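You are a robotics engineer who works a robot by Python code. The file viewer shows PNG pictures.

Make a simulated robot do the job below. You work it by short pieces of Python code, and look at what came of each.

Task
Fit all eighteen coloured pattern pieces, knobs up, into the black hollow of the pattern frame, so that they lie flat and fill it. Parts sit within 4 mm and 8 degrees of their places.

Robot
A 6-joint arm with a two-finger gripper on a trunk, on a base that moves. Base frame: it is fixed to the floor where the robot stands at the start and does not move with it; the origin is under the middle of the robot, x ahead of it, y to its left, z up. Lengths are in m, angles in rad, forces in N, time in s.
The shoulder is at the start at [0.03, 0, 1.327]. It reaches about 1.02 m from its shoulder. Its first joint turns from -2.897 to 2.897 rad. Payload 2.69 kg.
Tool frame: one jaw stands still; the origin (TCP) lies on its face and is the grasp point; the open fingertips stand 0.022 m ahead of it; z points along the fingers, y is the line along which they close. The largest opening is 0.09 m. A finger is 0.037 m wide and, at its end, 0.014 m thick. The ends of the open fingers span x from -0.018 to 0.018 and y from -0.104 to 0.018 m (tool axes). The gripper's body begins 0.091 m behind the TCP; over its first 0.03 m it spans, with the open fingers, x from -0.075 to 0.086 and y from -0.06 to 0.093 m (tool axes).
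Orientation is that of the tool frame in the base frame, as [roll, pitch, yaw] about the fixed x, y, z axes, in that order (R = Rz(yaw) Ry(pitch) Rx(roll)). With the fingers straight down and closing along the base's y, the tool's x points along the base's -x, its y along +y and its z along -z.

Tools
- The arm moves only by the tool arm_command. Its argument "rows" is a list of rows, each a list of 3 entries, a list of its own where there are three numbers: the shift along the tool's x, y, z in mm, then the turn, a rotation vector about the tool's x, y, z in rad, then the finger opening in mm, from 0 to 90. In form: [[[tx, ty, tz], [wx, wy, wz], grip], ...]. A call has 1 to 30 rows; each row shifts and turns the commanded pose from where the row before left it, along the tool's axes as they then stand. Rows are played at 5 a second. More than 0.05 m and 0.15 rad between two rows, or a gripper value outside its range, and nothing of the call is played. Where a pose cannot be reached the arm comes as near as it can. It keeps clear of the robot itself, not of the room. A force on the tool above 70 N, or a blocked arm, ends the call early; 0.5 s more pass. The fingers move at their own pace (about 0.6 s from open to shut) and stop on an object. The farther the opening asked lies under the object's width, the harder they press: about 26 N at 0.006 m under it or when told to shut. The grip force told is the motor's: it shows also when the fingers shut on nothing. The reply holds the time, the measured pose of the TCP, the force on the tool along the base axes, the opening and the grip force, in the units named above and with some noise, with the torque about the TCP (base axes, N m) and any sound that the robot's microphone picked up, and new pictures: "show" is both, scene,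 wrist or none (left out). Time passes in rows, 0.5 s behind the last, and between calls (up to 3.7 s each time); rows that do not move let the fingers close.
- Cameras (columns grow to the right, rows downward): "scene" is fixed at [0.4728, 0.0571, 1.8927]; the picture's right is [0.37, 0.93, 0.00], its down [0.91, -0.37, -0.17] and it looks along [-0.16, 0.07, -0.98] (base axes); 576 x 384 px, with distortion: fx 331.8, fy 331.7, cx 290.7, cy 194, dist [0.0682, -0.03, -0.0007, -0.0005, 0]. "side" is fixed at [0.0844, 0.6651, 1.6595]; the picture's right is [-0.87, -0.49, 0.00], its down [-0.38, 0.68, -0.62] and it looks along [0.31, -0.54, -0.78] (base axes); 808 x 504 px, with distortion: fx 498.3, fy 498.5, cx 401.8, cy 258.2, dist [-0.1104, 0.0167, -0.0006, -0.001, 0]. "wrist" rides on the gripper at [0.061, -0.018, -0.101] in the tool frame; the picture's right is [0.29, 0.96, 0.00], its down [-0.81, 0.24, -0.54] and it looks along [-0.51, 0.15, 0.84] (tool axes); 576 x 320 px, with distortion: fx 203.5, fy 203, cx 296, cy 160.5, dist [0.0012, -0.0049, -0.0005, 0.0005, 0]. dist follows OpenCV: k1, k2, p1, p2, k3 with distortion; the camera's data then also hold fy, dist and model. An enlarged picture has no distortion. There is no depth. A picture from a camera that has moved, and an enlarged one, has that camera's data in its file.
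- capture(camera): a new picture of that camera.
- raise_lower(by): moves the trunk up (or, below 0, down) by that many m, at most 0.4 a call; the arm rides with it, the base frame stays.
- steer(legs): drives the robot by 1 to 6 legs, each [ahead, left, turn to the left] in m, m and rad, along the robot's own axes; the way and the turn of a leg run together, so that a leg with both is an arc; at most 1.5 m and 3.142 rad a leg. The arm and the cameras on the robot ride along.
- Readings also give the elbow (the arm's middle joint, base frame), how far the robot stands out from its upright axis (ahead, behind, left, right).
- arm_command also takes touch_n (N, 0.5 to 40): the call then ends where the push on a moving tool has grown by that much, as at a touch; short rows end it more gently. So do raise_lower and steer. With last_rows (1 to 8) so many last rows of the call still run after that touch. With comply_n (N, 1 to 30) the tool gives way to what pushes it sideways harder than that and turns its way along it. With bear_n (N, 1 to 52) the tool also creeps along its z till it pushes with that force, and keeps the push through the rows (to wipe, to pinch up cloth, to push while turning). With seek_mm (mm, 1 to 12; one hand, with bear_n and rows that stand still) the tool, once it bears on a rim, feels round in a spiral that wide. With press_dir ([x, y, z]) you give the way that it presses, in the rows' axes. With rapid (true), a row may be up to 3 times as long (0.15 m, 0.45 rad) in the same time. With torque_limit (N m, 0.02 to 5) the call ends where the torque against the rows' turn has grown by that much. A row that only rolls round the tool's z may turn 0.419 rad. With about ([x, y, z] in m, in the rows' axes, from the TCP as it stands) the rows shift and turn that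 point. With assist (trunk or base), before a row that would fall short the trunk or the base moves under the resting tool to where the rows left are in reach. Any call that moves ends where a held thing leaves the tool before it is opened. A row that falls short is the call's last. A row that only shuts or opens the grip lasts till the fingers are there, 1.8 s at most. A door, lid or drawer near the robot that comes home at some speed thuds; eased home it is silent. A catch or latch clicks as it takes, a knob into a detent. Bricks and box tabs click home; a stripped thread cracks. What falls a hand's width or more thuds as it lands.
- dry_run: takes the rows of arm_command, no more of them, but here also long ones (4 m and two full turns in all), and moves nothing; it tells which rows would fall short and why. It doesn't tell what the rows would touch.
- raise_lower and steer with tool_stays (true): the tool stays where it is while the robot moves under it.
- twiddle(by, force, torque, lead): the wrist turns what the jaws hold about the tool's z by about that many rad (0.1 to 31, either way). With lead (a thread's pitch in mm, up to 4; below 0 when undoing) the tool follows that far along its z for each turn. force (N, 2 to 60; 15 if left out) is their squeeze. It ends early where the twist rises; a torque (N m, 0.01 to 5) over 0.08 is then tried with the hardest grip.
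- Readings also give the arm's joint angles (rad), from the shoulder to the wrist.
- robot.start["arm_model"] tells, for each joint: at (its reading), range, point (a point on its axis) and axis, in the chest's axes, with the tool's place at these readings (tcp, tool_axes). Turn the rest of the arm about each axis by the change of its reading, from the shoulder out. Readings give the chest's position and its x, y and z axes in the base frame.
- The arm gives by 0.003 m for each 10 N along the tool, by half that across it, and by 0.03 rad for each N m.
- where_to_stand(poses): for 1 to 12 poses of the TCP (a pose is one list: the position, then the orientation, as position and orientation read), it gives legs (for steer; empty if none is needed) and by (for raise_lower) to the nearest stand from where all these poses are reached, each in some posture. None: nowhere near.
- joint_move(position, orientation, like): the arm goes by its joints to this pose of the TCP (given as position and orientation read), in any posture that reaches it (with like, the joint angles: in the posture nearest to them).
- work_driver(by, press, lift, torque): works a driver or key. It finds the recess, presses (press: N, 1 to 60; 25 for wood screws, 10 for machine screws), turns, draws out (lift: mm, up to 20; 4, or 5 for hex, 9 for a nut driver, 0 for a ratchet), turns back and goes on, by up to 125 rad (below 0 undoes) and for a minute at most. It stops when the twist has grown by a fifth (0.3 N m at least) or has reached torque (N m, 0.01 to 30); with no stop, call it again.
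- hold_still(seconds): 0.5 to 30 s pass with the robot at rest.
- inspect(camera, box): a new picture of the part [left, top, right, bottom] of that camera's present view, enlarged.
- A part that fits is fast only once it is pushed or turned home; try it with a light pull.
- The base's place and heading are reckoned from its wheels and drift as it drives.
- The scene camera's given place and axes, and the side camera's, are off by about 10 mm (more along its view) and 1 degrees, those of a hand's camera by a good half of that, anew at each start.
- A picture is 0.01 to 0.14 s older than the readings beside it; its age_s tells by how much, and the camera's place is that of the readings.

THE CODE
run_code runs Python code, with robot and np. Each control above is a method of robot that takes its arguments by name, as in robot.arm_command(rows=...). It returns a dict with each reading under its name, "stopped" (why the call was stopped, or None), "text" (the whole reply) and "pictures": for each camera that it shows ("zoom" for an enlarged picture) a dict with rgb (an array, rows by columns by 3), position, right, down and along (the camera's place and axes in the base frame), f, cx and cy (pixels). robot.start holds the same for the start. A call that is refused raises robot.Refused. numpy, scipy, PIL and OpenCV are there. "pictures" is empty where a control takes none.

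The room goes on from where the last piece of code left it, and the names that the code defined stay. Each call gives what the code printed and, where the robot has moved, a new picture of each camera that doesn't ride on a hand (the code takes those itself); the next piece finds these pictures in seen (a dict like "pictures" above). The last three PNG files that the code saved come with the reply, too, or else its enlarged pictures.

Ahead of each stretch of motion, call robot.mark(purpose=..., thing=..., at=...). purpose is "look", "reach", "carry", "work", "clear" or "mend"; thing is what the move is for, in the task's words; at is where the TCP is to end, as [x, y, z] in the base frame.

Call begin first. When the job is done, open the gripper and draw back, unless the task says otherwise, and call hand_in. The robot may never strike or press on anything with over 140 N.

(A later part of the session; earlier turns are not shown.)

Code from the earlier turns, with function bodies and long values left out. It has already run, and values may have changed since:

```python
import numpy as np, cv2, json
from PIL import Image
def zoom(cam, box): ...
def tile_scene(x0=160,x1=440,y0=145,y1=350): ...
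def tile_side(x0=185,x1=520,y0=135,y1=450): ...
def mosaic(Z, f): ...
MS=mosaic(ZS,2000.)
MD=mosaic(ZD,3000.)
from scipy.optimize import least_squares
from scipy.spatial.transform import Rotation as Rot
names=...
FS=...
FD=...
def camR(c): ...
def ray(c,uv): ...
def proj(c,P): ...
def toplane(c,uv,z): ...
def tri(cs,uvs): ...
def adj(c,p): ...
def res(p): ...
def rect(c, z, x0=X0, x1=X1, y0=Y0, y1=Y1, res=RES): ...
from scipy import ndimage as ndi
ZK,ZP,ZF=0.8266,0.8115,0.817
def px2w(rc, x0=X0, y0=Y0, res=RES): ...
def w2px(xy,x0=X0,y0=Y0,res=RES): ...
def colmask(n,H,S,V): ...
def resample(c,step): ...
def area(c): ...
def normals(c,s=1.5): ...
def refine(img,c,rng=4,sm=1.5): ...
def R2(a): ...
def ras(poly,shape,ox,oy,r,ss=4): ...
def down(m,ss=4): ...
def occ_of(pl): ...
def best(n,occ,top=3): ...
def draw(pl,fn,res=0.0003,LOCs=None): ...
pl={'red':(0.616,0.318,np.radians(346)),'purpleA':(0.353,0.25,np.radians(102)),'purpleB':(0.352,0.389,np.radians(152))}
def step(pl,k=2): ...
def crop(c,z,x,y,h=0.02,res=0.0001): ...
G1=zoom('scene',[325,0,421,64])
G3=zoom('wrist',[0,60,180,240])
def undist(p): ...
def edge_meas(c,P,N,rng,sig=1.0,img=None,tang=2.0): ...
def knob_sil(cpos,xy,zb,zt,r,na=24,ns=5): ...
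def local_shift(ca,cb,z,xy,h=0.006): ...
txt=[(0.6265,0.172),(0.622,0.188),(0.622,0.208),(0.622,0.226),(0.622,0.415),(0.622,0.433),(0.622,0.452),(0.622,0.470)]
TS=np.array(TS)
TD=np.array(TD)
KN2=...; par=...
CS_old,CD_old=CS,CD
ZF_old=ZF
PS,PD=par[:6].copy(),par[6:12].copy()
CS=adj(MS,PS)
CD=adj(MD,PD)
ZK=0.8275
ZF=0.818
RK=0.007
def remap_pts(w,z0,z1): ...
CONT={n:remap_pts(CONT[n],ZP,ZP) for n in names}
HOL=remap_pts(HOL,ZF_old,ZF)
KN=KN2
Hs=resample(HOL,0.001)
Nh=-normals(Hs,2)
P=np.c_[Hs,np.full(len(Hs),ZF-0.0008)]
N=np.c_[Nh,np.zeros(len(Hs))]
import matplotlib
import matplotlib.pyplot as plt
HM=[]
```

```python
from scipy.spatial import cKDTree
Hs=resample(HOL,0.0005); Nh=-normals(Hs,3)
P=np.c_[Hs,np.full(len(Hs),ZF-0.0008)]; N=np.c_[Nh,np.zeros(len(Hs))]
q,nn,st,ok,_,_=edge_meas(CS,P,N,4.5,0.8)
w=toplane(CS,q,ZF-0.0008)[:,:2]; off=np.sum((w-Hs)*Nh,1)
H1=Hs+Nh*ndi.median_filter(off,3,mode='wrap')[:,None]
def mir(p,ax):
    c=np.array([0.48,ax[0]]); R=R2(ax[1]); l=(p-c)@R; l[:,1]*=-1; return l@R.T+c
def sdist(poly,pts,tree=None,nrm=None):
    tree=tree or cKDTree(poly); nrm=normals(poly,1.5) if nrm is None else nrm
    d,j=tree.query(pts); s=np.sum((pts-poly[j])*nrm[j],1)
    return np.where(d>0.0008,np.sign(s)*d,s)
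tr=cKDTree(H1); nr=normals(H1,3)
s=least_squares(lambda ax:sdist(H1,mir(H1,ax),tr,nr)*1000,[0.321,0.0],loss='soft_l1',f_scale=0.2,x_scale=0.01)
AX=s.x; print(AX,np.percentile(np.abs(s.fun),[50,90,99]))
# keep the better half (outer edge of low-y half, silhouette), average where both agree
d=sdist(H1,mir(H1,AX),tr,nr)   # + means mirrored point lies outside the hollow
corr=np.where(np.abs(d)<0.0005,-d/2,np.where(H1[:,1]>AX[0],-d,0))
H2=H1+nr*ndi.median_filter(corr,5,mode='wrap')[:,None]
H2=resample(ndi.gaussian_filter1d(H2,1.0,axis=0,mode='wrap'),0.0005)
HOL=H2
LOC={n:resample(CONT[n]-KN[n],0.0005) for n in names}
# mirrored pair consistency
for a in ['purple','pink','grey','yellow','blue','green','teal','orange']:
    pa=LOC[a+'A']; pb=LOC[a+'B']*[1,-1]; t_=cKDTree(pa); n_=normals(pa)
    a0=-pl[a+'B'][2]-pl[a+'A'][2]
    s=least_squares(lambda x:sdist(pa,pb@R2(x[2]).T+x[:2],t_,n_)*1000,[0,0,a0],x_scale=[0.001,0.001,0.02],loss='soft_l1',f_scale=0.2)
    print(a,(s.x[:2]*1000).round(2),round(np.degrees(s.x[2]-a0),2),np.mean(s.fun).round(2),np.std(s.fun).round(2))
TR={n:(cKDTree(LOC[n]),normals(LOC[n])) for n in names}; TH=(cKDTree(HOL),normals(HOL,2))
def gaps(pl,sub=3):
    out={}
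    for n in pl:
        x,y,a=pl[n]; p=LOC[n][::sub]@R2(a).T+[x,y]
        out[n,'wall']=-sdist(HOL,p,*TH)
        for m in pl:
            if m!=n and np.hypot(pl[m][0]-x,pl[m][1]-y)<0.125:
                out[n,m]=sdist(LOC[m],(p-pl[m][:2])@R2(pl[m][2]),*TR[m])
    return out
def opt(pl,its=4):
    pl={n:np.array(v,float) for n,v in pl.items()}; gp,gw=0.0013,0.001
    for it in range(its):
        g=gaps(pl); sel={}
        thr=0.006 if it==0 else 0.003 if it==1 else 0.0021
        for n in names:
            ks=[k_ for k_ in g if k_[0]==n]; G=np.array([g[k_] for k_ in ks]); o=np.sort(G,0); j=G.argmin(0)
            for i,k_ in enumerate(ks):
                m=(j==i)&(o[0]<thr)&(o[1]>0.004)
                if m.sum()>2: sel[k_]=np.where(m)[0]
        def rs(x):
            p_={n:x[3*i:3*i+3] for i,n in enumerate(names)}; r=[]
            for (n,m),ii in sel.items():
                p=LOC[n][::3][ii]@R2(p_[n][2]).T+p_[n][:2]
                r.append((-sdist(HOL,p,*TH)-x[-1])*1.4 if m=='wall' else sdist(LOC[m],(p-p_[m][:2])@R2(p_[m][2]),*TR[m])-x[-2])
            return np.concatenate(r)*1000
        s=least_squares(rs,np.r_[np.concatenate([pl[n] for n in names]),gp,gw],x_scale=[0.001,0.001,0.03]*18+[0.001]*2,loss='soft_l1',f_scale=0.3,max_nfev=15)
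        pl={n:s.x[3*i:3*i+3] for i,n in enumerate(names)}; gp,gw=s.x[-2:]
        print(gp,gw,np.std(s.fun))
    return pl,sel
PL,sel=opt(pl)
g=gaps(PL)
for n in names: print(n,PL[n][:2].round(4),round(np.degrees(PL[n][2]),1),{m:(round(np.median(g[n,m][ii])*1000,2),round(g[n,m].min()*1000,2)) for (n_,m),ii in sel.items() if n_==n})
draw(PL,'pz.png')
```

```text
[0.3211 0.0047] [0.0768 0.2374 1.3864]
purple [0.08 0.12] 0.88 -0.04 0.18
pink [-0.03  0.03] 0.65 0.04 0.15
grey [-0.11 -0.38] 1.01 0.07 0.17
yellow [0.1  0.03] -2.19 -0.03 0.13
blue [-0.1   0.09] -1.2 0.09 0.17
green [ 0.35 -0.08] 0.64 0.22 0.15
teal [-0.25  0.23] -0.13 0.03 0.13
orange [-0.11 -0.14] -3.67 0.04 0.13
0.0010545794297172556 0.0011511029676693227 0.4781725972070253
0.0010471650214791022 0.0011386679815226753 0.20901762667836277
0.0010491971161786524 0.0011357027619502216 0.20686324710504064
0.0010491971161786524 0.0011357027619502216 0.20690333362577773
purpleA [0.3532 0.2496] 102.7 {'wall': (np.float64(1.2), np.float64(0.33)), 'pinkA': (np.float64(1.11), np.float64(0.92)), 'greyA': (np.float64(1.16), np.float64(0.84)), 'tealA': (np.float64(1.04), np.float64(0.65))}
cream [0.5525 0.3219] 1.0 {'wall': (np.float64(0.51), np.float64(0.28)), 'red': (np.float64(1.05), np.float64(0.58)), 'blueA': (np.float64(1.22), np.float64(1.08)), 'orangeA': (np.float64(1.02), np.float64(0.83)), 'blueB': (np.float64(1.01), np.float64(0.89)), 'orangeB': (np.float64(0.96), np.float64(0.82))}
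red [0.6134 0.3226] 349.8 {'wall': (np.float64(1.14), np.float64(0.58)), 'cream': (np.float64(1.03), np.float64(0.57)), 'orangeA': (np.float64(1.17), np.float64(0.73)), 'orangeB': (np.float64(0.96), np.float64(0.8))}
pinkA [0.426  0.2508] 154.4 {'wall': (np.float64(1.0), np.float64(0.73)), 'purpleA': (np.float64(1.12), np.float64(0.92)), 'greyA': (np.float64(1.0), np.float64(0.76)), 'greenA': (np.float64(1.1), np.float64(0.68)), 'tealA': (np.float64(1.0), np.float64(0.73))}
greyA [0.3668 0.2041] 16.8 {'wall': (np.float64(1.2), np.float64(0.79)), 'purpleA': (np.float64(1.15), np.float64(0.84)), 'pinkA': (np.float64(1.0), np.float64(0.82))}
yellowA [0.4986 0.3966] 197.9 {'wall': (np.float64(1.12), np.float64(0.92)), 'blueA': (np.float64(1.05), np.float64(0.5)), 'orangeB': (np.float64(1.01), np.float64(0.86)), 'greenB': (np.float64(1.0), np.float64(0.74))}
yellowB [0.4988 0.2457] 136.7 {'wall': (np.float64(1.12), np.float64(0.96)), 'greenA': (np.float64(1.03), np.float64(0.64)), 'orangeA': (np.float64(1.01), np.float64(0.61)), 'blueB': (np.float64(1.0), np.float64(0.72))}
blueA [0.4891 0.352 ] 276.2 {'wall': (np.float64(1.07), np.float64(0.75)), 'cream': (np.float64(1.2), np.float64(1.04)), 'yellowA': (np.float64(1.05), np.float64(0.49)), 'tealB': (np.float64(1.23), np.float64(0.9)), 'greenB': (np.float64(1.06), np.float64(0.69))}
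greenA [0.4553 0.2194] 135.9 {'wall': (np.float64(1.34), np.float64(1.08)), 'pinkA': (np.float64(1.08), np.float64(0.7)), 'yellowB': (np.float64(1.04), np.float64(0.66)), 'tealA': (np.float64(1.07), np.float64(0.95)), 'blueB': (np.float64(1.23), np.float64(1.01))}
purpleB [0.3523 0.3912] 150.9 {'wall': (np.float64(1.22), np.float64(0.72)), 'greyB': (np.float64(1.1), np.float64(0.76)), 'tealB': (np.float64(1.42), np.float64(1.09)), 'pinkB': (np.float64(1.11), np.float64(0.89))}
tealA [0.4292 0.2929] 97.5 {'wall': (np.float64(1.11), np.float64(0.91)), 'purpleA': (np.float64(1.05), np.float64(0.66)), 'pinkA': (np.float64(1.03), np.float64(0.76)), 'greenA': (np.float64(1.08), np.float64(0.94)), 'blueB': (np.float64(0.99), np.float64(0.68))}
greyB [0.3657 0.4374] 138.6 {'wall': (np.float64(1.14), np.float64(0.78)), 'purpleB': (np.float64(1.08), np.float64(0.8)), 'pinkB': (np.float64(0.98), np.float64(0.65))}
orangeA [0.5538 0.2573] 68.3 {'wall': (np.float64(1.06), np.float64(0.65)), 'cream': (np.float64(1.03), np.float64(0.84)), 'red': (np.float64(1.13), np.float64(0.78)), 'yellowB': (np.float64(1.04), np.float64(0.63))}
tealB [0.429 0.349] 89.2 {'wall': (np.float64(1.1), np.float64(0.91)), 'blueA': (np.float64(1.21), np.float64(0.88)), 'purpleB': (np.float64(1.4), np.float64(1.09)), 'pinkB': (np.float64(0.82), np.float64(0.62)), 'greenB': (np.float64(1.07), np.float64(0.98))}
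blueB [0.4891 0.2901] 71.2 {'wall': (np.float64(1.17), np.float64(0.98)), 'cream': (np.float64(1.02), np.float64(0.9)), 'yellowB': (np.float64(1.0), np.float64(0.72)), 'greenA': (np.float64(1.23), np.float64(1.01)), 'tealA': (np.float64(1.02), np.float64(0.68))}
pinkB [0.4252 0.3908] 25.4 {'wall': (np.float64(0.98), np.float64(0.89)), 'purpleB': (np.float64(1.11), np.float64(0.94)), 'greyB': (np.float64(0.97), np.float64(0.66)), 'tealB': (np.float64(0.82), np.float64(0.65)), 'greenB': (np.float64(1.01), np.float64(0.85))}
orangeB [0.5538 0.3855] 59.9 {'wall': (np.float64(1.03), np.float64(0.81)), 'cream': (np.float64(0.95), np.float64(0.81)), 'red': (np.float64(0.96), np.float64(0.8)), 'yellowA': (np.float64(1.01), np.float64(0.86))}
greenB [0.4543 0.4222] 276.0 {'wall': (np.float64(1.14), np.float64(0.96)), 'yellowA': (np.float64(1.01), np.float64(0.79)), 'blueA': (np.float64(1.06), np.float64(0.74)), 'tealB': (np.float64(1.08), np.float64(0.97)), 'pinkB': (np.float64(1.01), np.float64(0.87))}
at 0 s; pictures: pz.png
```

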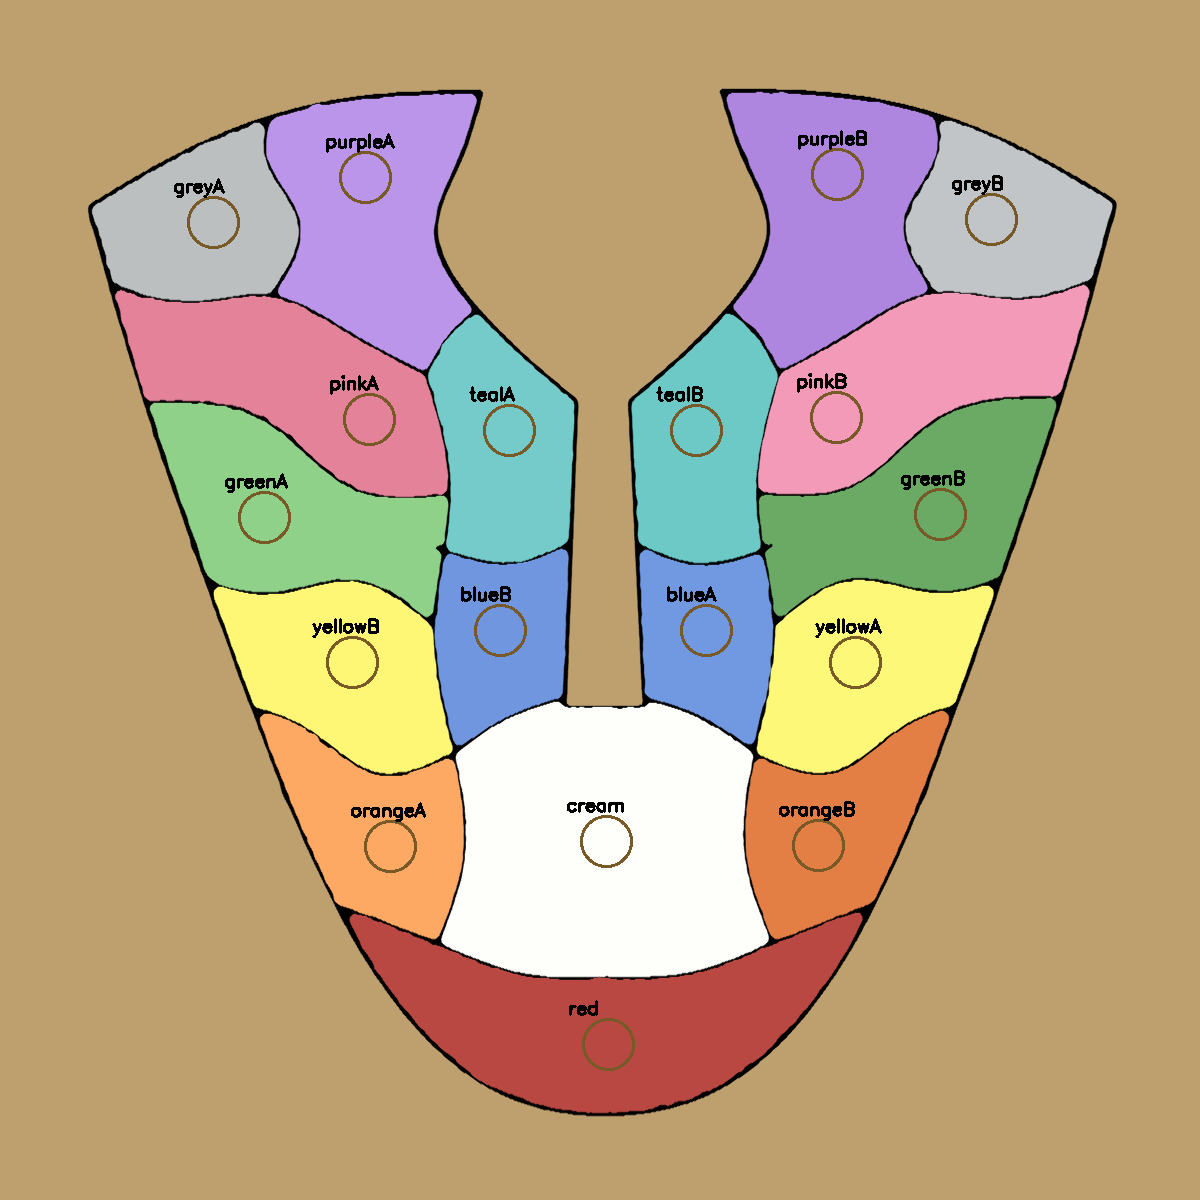

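```python
def wshot(boxes,f):
    Z=[(b,zoom('wrist',b)) for b in boxes]
    m=mosaic(Z,f)
    m['position']=np.mean([z['position'] for b,z in Z],0)
    for k_ in ('right','down','along'): m[k_]=np.mean([z[k_] for b,z in Z],0)
    m['spread']=np.std([z['position'] for b,z in Z],0)
    return m
def wtiles(x0,y0,x1,y1,mag):
    w,h=int(576/mag),int(320/mag)
    nx=max(1,int(np.ceil((x1-x0-w)/(w*0.85)))+1); ny=max(1,int(np.ceil((y1-y0-h)/(h*0.82)))+1)
    return [[int(x),int(y),int(x)+w,int(y)+h] for y in np.linspace(y0,y1-h,ny) for x in np.linspace(x0,x1-w,nx)]
W0=wshot(wtiles(70,120,300,260,4),800.)
FRM=wshot(wtiles(260,115,380,275,5),1000.)
print(W0['rgb'].shape,W0['spread'])
def overlay(c,polys,fn=None,col=(0,255,255),im=None):
    im=c['rgb'].copy() if im is None else im
    for P in polys:
        cv2.polylines(im,[(np.clip(proj(c,P),-1e4,1e4)*16).astype(np.int32)],True,col,1,cv2.LINE_AA,4)
    if fn: Image.fromarray(im).save(fn)
    return im
def at(p,z): return np.c_[p,np.full(len(p),z)]
overlay(W0,[at(HOL,ZF)]+[at(CONT[n],ZP) for n in names],'g1.png')
Image.fromarray(FRM['rgb']).save('g2.png'); print(FRM['cx'],FRM['cy'])
```

```text
(559, 917, 3) [0. 0. 0.]
180.0 224.0
at 0 s; pictures: g1.png, g2.png
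```

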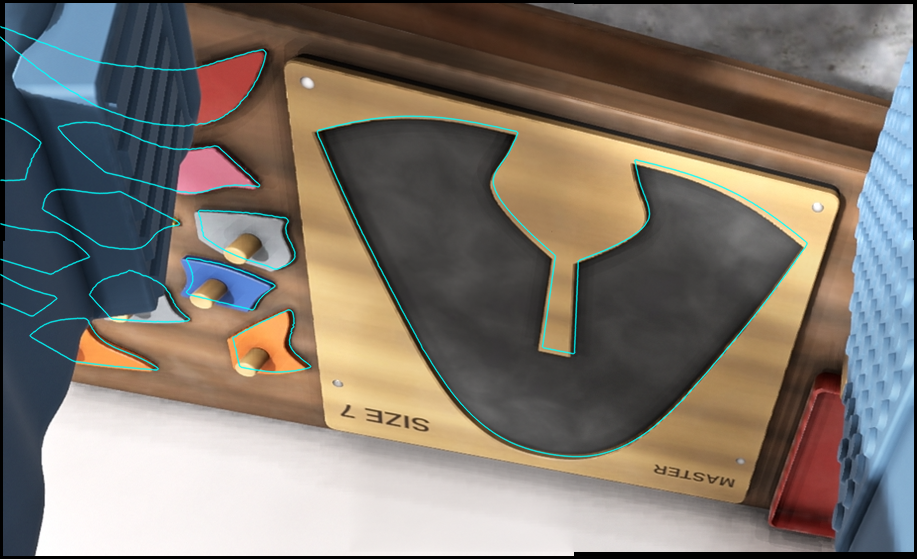

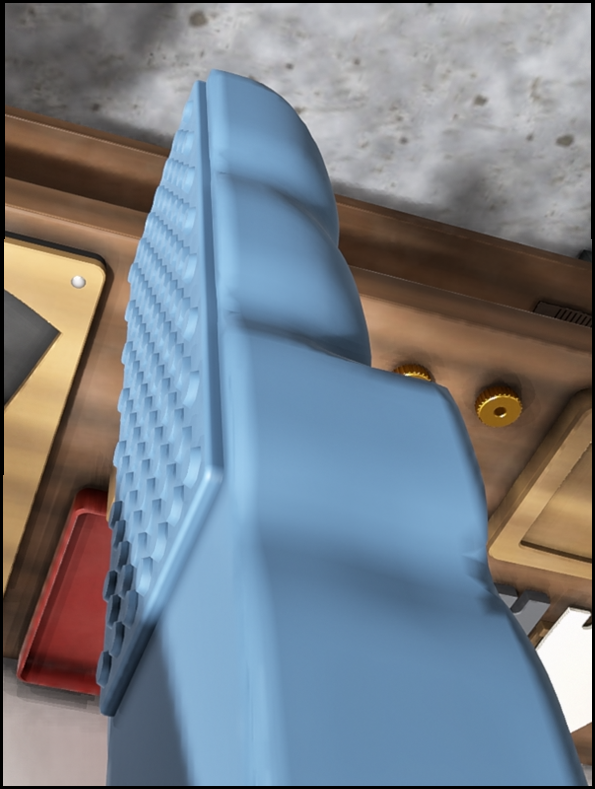

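```python
R0=np.diag([-1.,1,-1])
def Rt(psi,lean=0.): return Rot.from_euler('z',psi).as_matrix()@R0@Rot.from_euler('y',-lean).as_matrix()
def Rread(r): return Rot.from_euler('xyz',r['orientation']).as_matrix()
CMD={'p':np.array(robot.start['position'],float),'R':Rt(0),'psi':0.,'lean':0.,'g':90.}
LOG=[]
def mkrows(poses):
    p,R=CMD['p'].copy(),CMD['R'].copy(); rows=[]
    for q,psi,lean,g in poses:
        Rn=Rt(psi,lean); t=R.T@(np.array(q)-p)*1000; w=Rot.from_matrix(R.T@Rn).as_rotvec()
        rows.append([[float(v) for v in t],[float(v) for v in w],float(g)]); p,R=np.array(q),Rn
    return rows
def play(poses,**kw):
    rows=mkrows(poses)
    assert len(rows)<=30,len(rows)
    for r_ in rows: assert np.linalg.norm(r_[0])<=50 and np.linalg.norm(r_[1])<=0.15,r_
    r=robot.arm_command(rows=rows,**kw)
    q,psi,lean,g=poses[-1]
    CMD.update(p=np.array(q,float),R=Rt(psi,lean),psi=psi,lean=lean,g=g)
    LOG.append(r)
    e=(np.array(r['position'])-CMD['p'])*1000; er=np.degrees(Rot.from_matrix(Rread(r)@CMD['R'].T).as_rotvec())
    print('t',r['time_s'],'pos',r['position'],'err',e.round(1),er.round(2),'F',r['contact_force'],'gap',r['finger_gap'],r['grip_force'],'stop',r['stopped'])
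    return r
def ease(n):
    # trapezoid-like progress, n steps
    v=np.minimum(np.minimum(np.arange(n)+0.6,n-np.arange(n)-0.4),2.2); return np.cumsum(v)/v.sum()
def line(q,psi=None,lean=None,g=None,vmax=0.044,wmax=0.135,nmin=2):
    psi=CMD['psi'] if psi is None else psi; lean=CMD['lean'] if lean is None else lean; g=CMD['g'] if g is None else g
    q=np.array(q,float); d=np.linalg.norm(q-CMD['p']); a=np.hypot(psi-CMD['psi'],lean-CMD['lean'])
    n=nmin
    while True:
        s=ease(n); m=np.diff(np.r_[0,s]).max()
        if m*d<=vmax and m*a<=wmax: break
        n+=1
    return [(CMD['p']+(q-CMD['p'])*u,CMD['psi']+(psi-CMD['psi'])*u,CMD['lean']+(lean-CMD['lean'])*u,g) for u in s]
ps=line([0.335,0.265,1.01],psi=np.radians(-5),g=26)
print(robot.dry_run(rows=mkrows(ps))['text'])
robot.mark(purpose='reach',thing='grey pattern piece',at=[0.463,0.12,0.836])
r=play(ps)
print(r['text'])
W1=wshot(wtiles(0,0,576,320,2.5),500.)
overlay(W1,[at(HOL,ZF)]+[at(CONT[n],ZP) for n in names],'g1.png'); print(W1['spread'],W1['position'])
```

```text
every row is in reach
t 3.1 pos [0.3328, 0.262, 1.0122] err [-2.2 -3.   2.2] [-0.22 -0.15  0.15] F [0.6, 0.2, -0.3] gap 0.0253 0.0 stop None
time_s: 3.1
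position: [0.3328, 0.262, 1.0122]
orientation: [-3.138, 0.003, 3.057]
contact_force: [0.6, 0.2, -0.3]
wrist_torque: [0.02, 0.05, -0.02]
finger_gap: 0.0253
grip_force: 0.0
joint angles: [-0.716, 0.695, 0.0, 2.262, -0.026, 0.183, 0.824]
elbow: [0.2498, 0.1926, 1.6152]
joints allow a turn about the tool's z of: [2.269, -3.84]
trunk travel left (down, up): [-0.395, 0.145]
robot x, y, heading: [-0.0012, 0.0043, 0.004]
stands out: [0.433, 0.27, 0.368, 0.27]
chest position: [0.0018, 0.001, 1.3262]
chest axes: [[1.0, -0.0001, -0.0022], [0.0001, 1.0, -0.0016], [0.0022, 0.0016, 1.0]]
[0. 0. 0.] [0.2697 0.2504 1.114 ]
at 3 s; pictures: scene, side, g1.png
```

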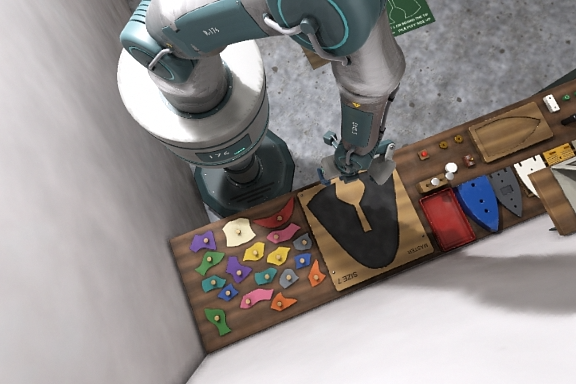

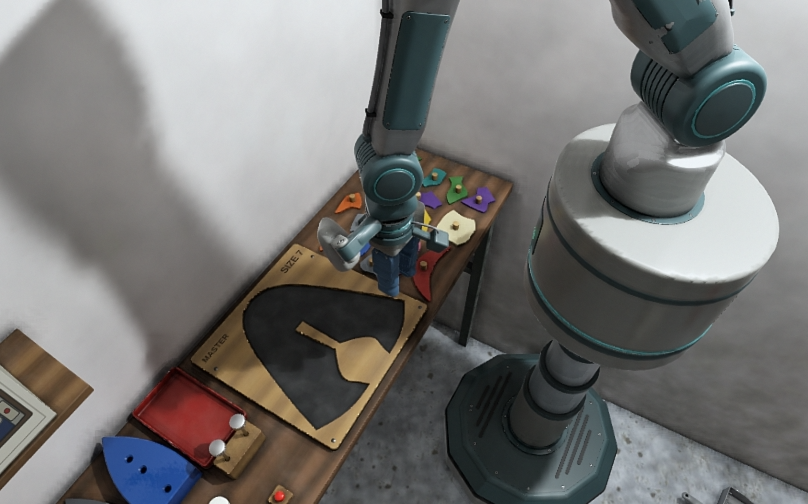

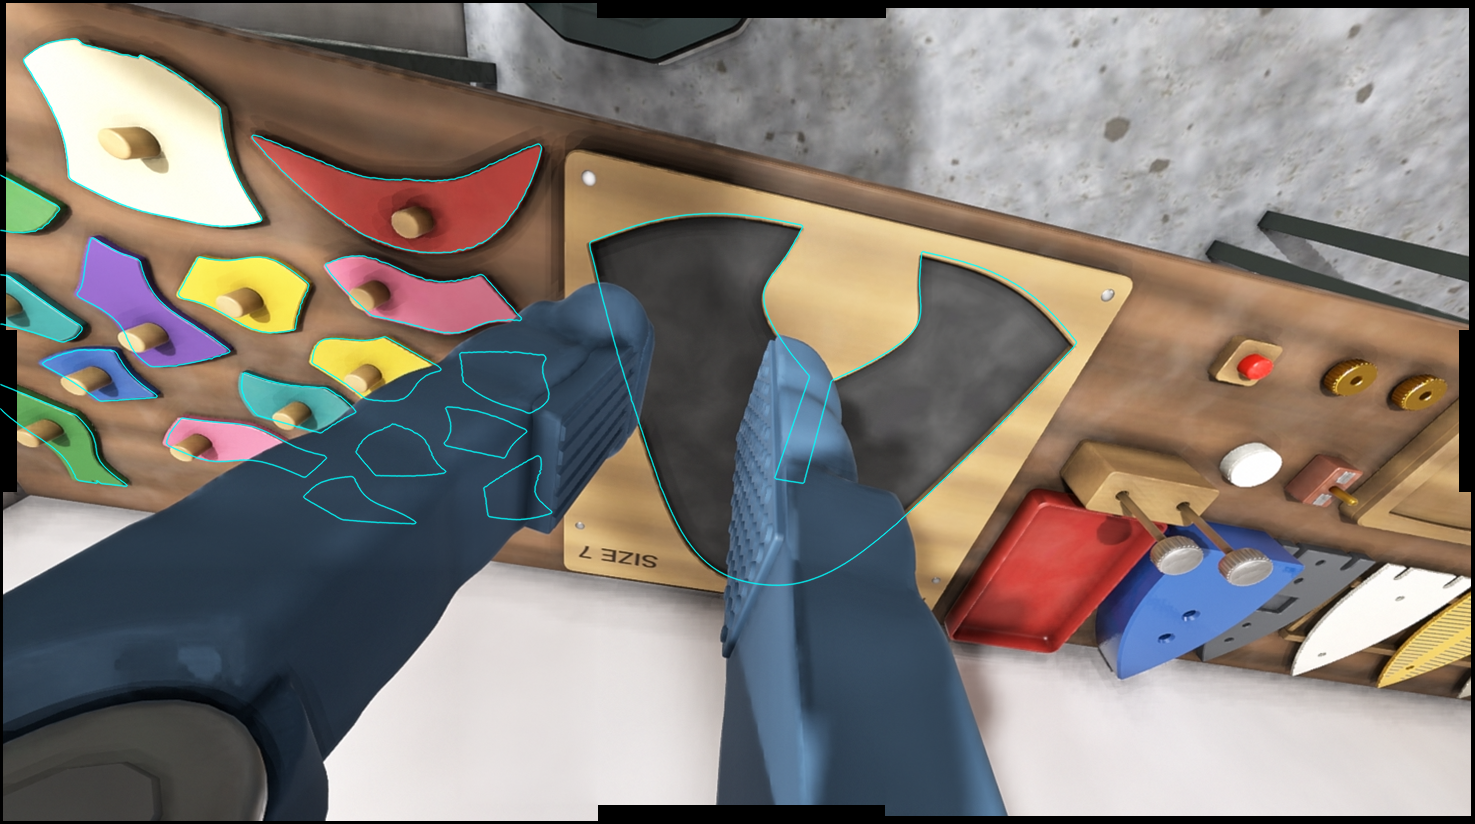

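```python
# nominal hand-eye
def he_nom():
    c=robot.start['pictures']['wrist']; Rr=Rread(robot.start)
    return Rr.T@camR(c), Rr.T@(c['position']-np.array(robot.start['position']))
RHE,THE=he_nom(); print(RHE,THE)
def tool_from_cam(c):
    R=camR(c)@RHE.T; return c['position']-R@THE,R
print(tool_from_cam(W1),Rot.from_matrix(tool_from_cam(W1)[1]).as_euler('xyz'))
def fixedcam(z,cam):
    return adj(z,PS if cam=='scene' else PD)
def hand_overlay(c,p,R,fn,scale=1):
    im=c['rgb'].copy()
    def box(x0,x1,y0,y1,z): return np.array([[x0,y0,z],[x1,y0,z],[x1,y1,z],[x0,y1,z]])@R.T+p
    overlay(c,[box(-.0185,.0185,0,.014,.022),box(-.075,.086,-.06,.093,-.091)],im=im)
    overlay(c,[box(-.06,.06,-.06,.06,-.238),np.array([[0,0,0.022],[0,0,-0.238]])@R.T+p],im=im,col=(255,255,0))
    Image.fromarray(im).resize((int(im.shape[1]*scale),int(im.shape[0]*scale)),Image.LANCZOS).save(fn)
p1,R1=tool_from_cam(W1)
S1=fixedcam(zoom('side',[270,130,510,310]),'side'); hand_overlay(S1,p1,R1,'g1.png',1.6)
S2=fixedcam(zoom('scene',[295,110,415,200]),'scene'); hand_overlay(S2,p1,R1,'g2.png',2)
S3=fixedcam(zoom('side',[330,225,465,309]),'side'); hand_overlay(S3,p1,R1,'g3.png',1.5)
```

```text
[[ 0.2874 -0.8086 -0.5134]
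 [ 0.9578  0.2429  0.1537]
 [ 0.0004 -0.5359  0.8443]] [ 0.0626 -0.0188 -0.1013]
(array([0.334 , 0.2636, 1.0129]), array([[-0.9966,  0.0829,  0.0032],
       [ 0.0828,  0.9966, -0.0036],
       [-0.0035, -0.0034, -1.    ]])) [-3.1382  0.0035  3.0587]
at 3 s; pictures: g1.png, g2.png, g3.png
```

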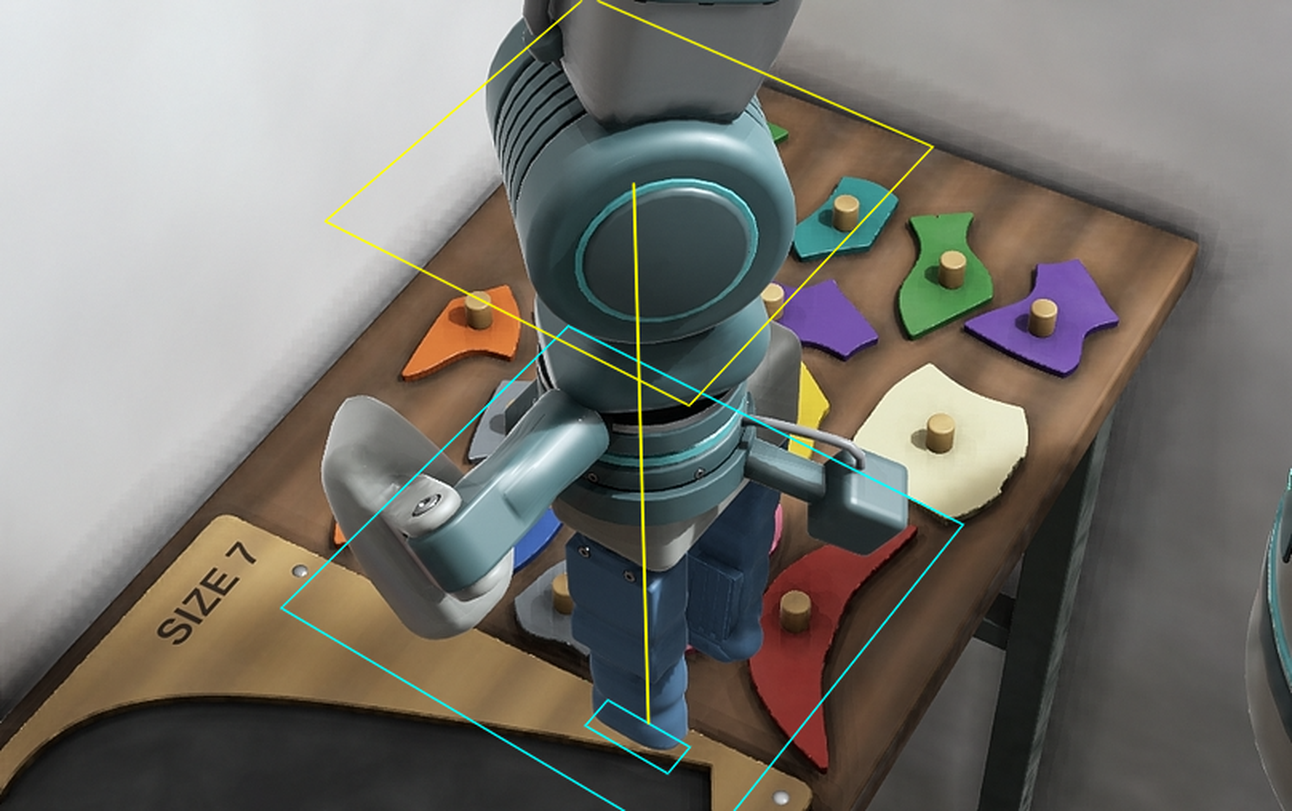

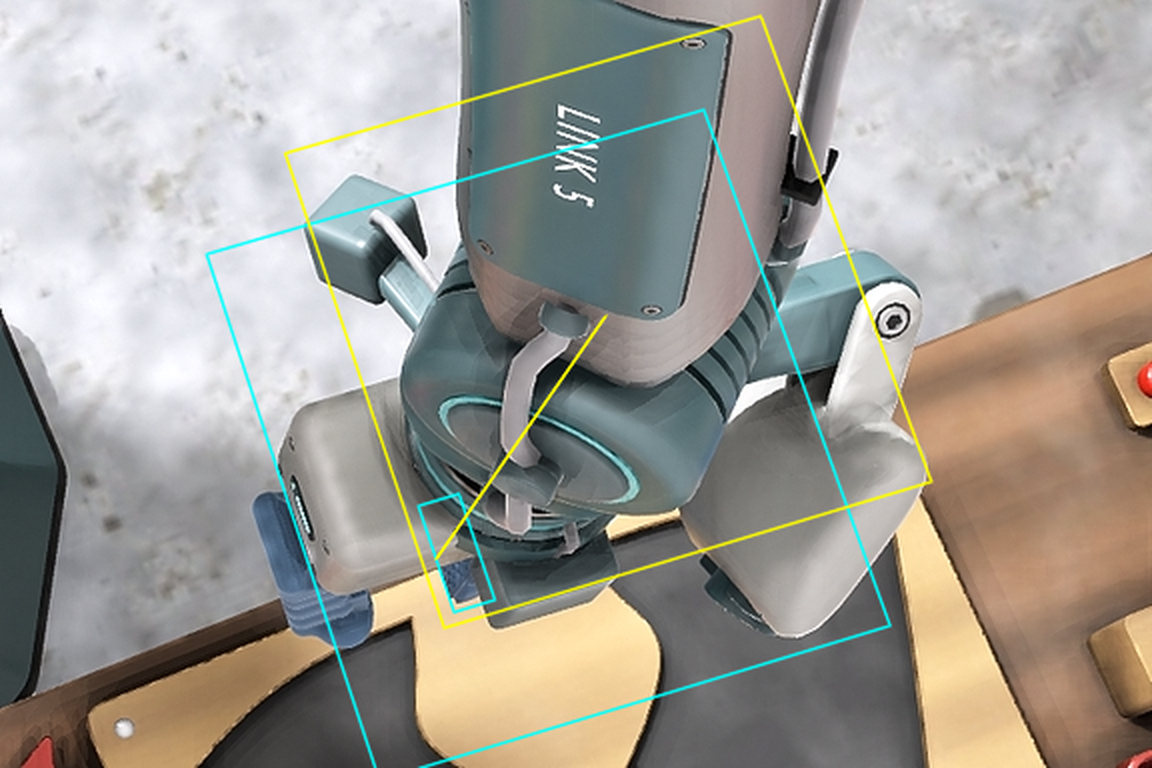

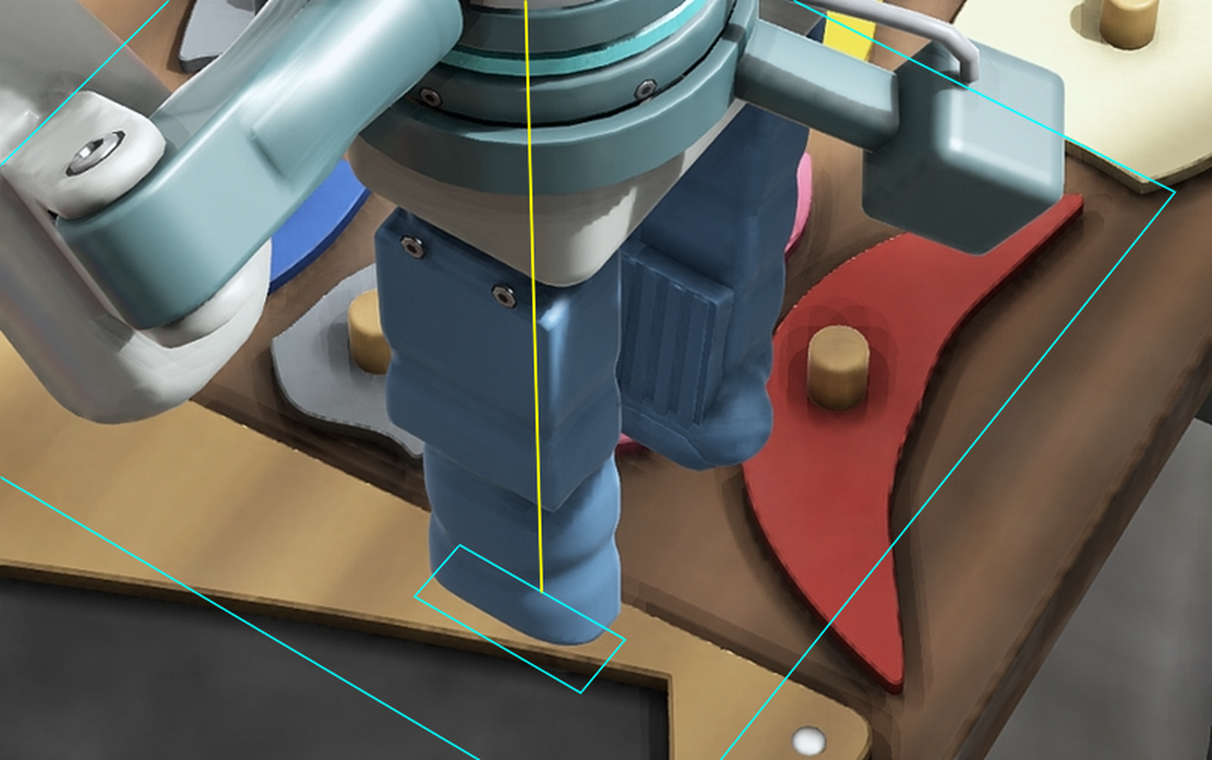

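```python
FM=wshot(wtiles(190,100,340,240,5),1200.)
im=FM['rgb'].astype(float); im=np.clip((im/255)**0.6*255,0,255).astype(np.uint8)
Image.fromarray(im).save('g1.png'); print(FM['cx'],FM['cy'])
S4=fixedcam(zoom('side',[370,250,437,292]),'side'); im=np.clip((S4['rgb']/255)**0.6*255,0,255).astype(np.uint8); Image.fromarray(im).save('g2.png')
S5=fixedcam(zoom('scene',[310,152,358,184]),'scene'); im=np.clip((S5['rgb']/255)**0.8*255,0,255).astype(np.uint8); Image.fromarray(im).save('g3.png')
print(S4['f'],S5['f'])
```

```text
628.0 358.0
5999.0 3985.6
at 3 s; pictures: g1.png, g2.png, g3.png
```

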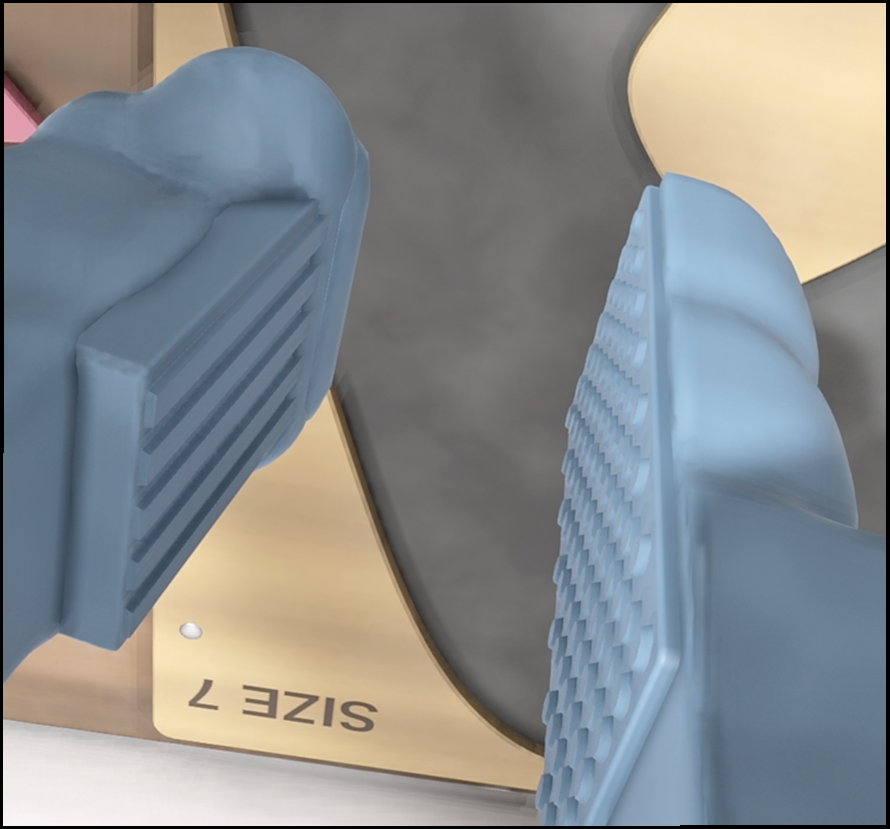

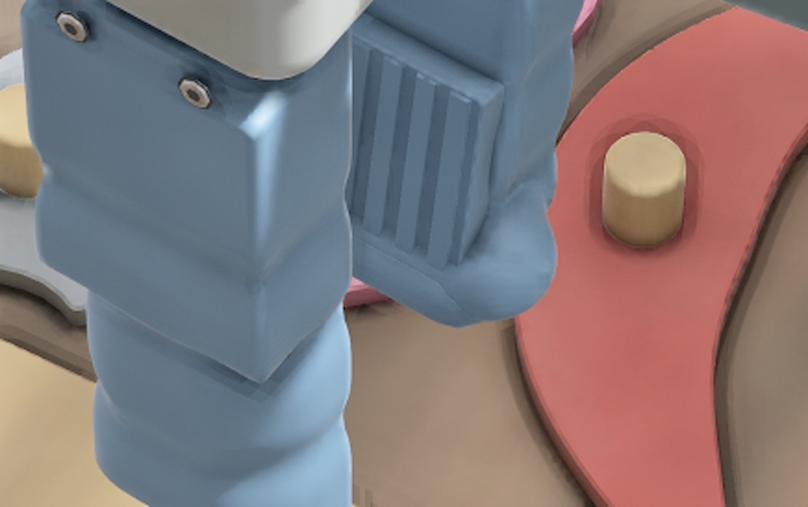

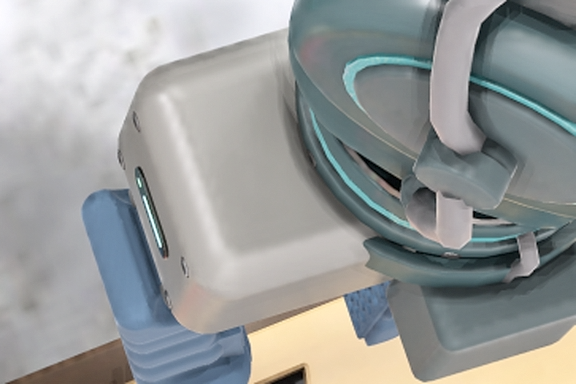

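```python
THE=np.array([0.061,-0.018,-0.101])
p1,R1=tool_from_cam(FM)
for a,b in [((140,372),(488,93)),((315,203),(460,262)),((368,155),(460,326))]:
    P,e=tri([FM,S4],[a,b]); print((R1.T@(P-p1)*1000).round(1),round(e*1000,1))
def on_tool_plane(c,uv,axis,val):
    p,R=tool_from_cam(c); d=ray(c,uv)@R; o=R.T@(c['position']-p); return o+d*((val-o[axis])/d[:,axis])[:,None]
print('fixed near x=.0175',on_tool_plane(FM,[(650,187),(665,175),(668,658)],0,0.0175)*1000)
print('moving near x=.016',on_tool_plane(FM,[(140,372),(315,203),(368,155),(240,47)],0,0.016)*1000)
print('open moving near x=.016',on_tool_plane(G3,np.array([(378,303),(410,170),(428,140),(290,66)])/2,0,0.016)*1000)
print('far x=-.016',on_tool_plane(FM,[(122,645),(292,425),(328,395)],0,-0.016)*1000)
h=robot.hold_still(seconds=0.5); print(h['text'])
c=robot.capture(camera='wrist')['pictures']['wrist']; pp,RR=tool_from_cam(c); print(pp,Rot.from_matrix(RR).as_euler('xyz'))
```

```text
[ 12.6 -35.5 -37.2] 0.3
[ 11.1 -31.2  -5. ] 0.9
[ 12.6 -28.6   5. ] 1.3
fixed near x=.0175 [[ 17.5     -2.8658   0.9269]
 [ 17.5     -1.3132   4.6614]
 [ 17.5     -2.818  -57.2331]]
moving near x=.016 [[ 16.     -34.3846 -42.0626]
 [ 16.     -29.8513 -16.0653]
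 [ 16.     -27.7262  -5.1499]
 [ 16.     -42.8242  10.4889]]
open moving near x=.016 [[  16.      -67.9227  -47.0726]
 [  16.      -82.634   -23.3852]
 [  16.      -86.5458  -15.294 ]
 [  16.     -109.6944   -5.3086]]
far x=-.016 [[-16.     -35.8591 -34.4208]
 [-16.     -30.1553  -2.888 ]
 [-16.     -27.87     3.4408]]
time_s: 3.6
position: [0.3328, 0.262, 1.0121]
orientation: [-3.138, 0.001, 3.057]
contact_force: [0.0, 0.5, -0.6]
mean force: [0.16, 0.03, -0.06]
wrist_torque: [0.01, 0.01, -0.02]
finger_gap: 0.0253
grip_force: 0.0
joint angles: [-0.716, 0.695, 0.0, 2.262, -0.026, 0.183, 0.824]
elbow: [0.2498, 0.1926, 1.6152]
trunk travel left (down, up): [-0.395, 0.145]
robot x, y, heading: [-0.0012, 0.0043, 0.004]
stands out: [0.433, 0.27, 0.369, 0.27]
chest position: [0.0019, 0.0011, 1.3262]
chest axes: [[1.0, 0.0, -0.0023], [0.0, 1.0, -0.0017], [0.0023, 0.0017, 1.0]]
[0.3324 0.263  1.013 ] [-3.1378  0.0031  3.0586]
at 4 s; pictures: scene, side
```

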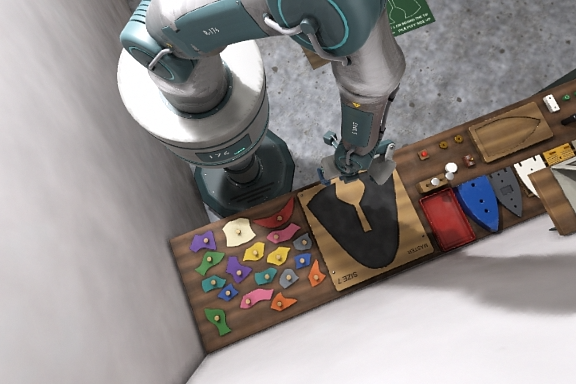

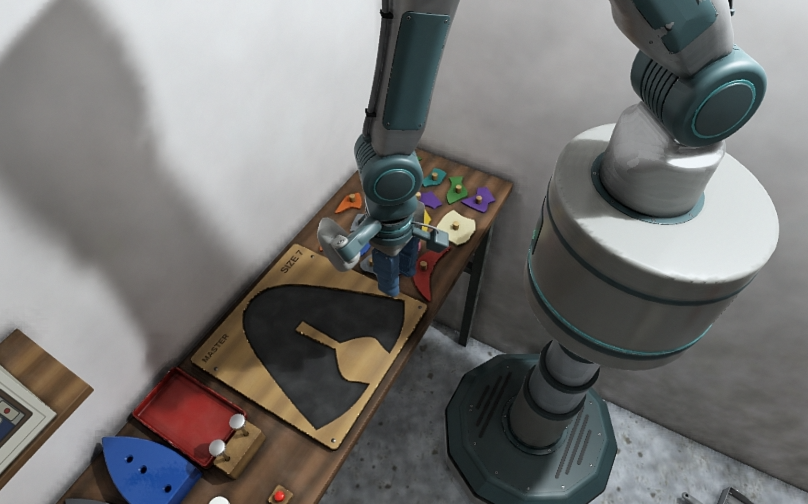

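```python
def adjc(c,p):
    # correction in the camera's own axes
    R=camR(c); d=dict(c); d['position']=c['position']+R@p[:3]; Rn=R@Rot.from_rotvec(p[3:6]).as_matrix()
    d['right'],d['down'],d['along']=Rn[:,0],Rn[:,1],Rn[:,2]; return d
def finger_mask(c):
    hsv=cv2.cvtColor(cv2.GaussianBlur(c['rgb'],(0,0),1.5),cv2.COLOR_RGB2HSV).astype(float)
    m=(hsv[...,0]*2>196)&(hsv[...,0]*2<217)&(hsv[...,1]>70)
    l,nl=ndi.label(m); sz=ndi.sum(m,l,range(1,nl+1)); big=np.isin(l,1+np.where(sz>0.02*m.size)[0])
    return ndi.binary_dilation(ndi.binary_fill_holes(big)|(c['rgb'].sum(2)==0),iterations=7)
STATE={n:np.r_[KN[n],0.,ZP] for n in names}   # x,y,angle,top z (model frame)
BEV=0.0003
def piece_pts(n,st,cpos,sub=3,knobs=(),minsl=0.03):
    p=LOC[n][::sub]@R2(st[2]).T+st[:2]; nn=TR[n][1][::sub]@R2(st[2]).T
    P=at(p,st[3]-BEV); v=P-cpos; sl=np.sum(v[:,:2]*nn,1)/-v[:,2]
    return P,at(nn,0),sl>minsl
def hollow_pts(cpos,sub=4):
    P=at(HOL[::sub],ZF-0.0008); N=at(-TH[1][::sub],0); v=P-cpos; sl=np.sum(v[:,:2]*N[:,:2],1)/-v[:,2]
    return P,N,sl>0.02
def knob_occl(P,cpos,states,margin=0.002):
    ok=np.ones(len(P),bool)
    for n,st in states.items():
        for z in np.linspace(st[3],st[3]+0.016,5):
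            t=(z-cpos[2])/(P[:,2]-cpos[2]); q=cpos[:2]+(P[:,:2]-cpos[:2])*t[:,None]
            ok&=~((np.linalg.norm(q-st[:2],axis=1)<RK+margin)&(z>P[:,2]))
    return ok
def collect(c,states,rng,hollow=True,fm=None,knobs=True):
    cp=c['position']; Ps=[];Ns=[]
    for n,st in states.items():
        P,N,ok=piece_pts(n,st,cp); ok&=knob_occl(P,cp,states); Ps.append(P[ok]);Ns.append(N[ok])
        if knobs:
            P,N=knob_sil(cp,st[:2],st[3],st[3]+0.0157,RK,12); Ps.append(P);Ns.append(N)
    if hollow:
        P,N,ok=hollow_pts(cp); ok&=knob_occl(P,cp,states); Ps.append(P[ok]);Ns.append(N[ok])
    P=np.concatenate(Ps);N=np.concatenate(Ns)
    front=((P-cp)@c['along'])>0.03; P,N=P[front],N[front]
    uv=proj(c,P); h,w=c['rgb'].shape[:2]; ins=(uv[:,0]>0)&(uv[:,0]<w-1)&(uv[:,1]>0)&(uv[:,1]<h-1)
    P,N,uv=P[ins],N[ins],uv[ins]
    if fm is not None:
        k_=~fm[uv[:,1].astype(int),uv[:,0].astype(int)]; P,N=P[k_],N[k_]
    q,nn,st,ok,_,_=edge_meas(c,P,N,rng,0.8)
    ok&=st>5
    return P[ok],q[ok],nn[ok]
def pnp(c,states,p0=np.zeros(6),rngs=(8,5,3,2.5),fn=None,prior=(0.01,0.02),**kw):
    c['_f']=c['rgb'].astype(np.float32)
    fm=c.setdefault('_fm',finger_mask(c)); p=p0.copy()
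    for rng in rngs:
        P,q,nn=collect(adjc(c,p),states,rng,fm=fm,**kw)
        s=least_squares(lambda x:np.r_[np.sum((proj(adjc(c,x),P)-q)*nn,1),(x[:3]-p0[:3])/prior[0],(x[3:]-p0[3:])/prior[1]],p,x_scale=0.01,loss='cauchy',f_scale=rng/5)
        p=s.x
    res=s.fun[:-6]; J=s.jac; cov=np.linalg.inv(J.T@J)*0.5**2*4
    print('pnp n',len(P),'mad',np.median(np.abs(res)).round(2),'p',(p*1000).round(1),'sd',(np.sqrt(np.diag(cov))*1000).round(1))
    if fn:
        im=c['rgb'].copy(); im[fm]//=2
        for u,r_ in zip(proj(adjc(c,p),P),res): cv2.circle(im,(int(u[0]*16),int(u[1]*16)),16,(0,255,255) if abs(r_)<1 else (255,0,0),-1,cv2.LINE_AA,4)
        Image.fromarray(im).save(fn)
    c['obs']=(P,q,nn); c['pnp']=p
    return p
pw0=pnp(W0,STATE,fn='g1.png'); pw1=pnp(W1,STATE,fn='g2.png')
p0_,R0_=np.array(robot.start['position']),Rread(robot.start)
G1c=fixedcam(G1,'scene')
for a in [(616,465),(675,592),(765,395),(690,596)]:
    d=ray(G1c,np.array(a)/2-0.25)[0]@R0_; o=R0_.T@(G1c['position']-p0_); print(a,(o+d*(-o[1]/d[1]))*1000,(o+d*((0.022-o[2])/d[2]))*1000)
```

```text
pnp n 590 mad 0.15 p [-0.  -2.2 -0.   3.3  3.5 -6.1] sd [0.4 0.6 0.7 1.2 1.  0.4]
pnp n 1074 mad 0.16 p [ 0.8 -0.5  0.2  4.8  2.  -4.8] sd [0.2 0.2 0.2 0.7 0.4 0.2]
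(616, 465) [17.4651  0.     17.2659] [19.924   2.4537 22.    ]
(675, 592) [-13.1521   0.      17.9087] [-11.1913   2.1188  22.    ]
(765, 395) [-12.4104   0.     -46.1206] [23.2643 38.4729 22.    ]
(690, 596) [-17.4489   0.      13.0217] [-13.169    4.6793  22.    ]
at 4 s; pictures: g1.png, g2.png
```

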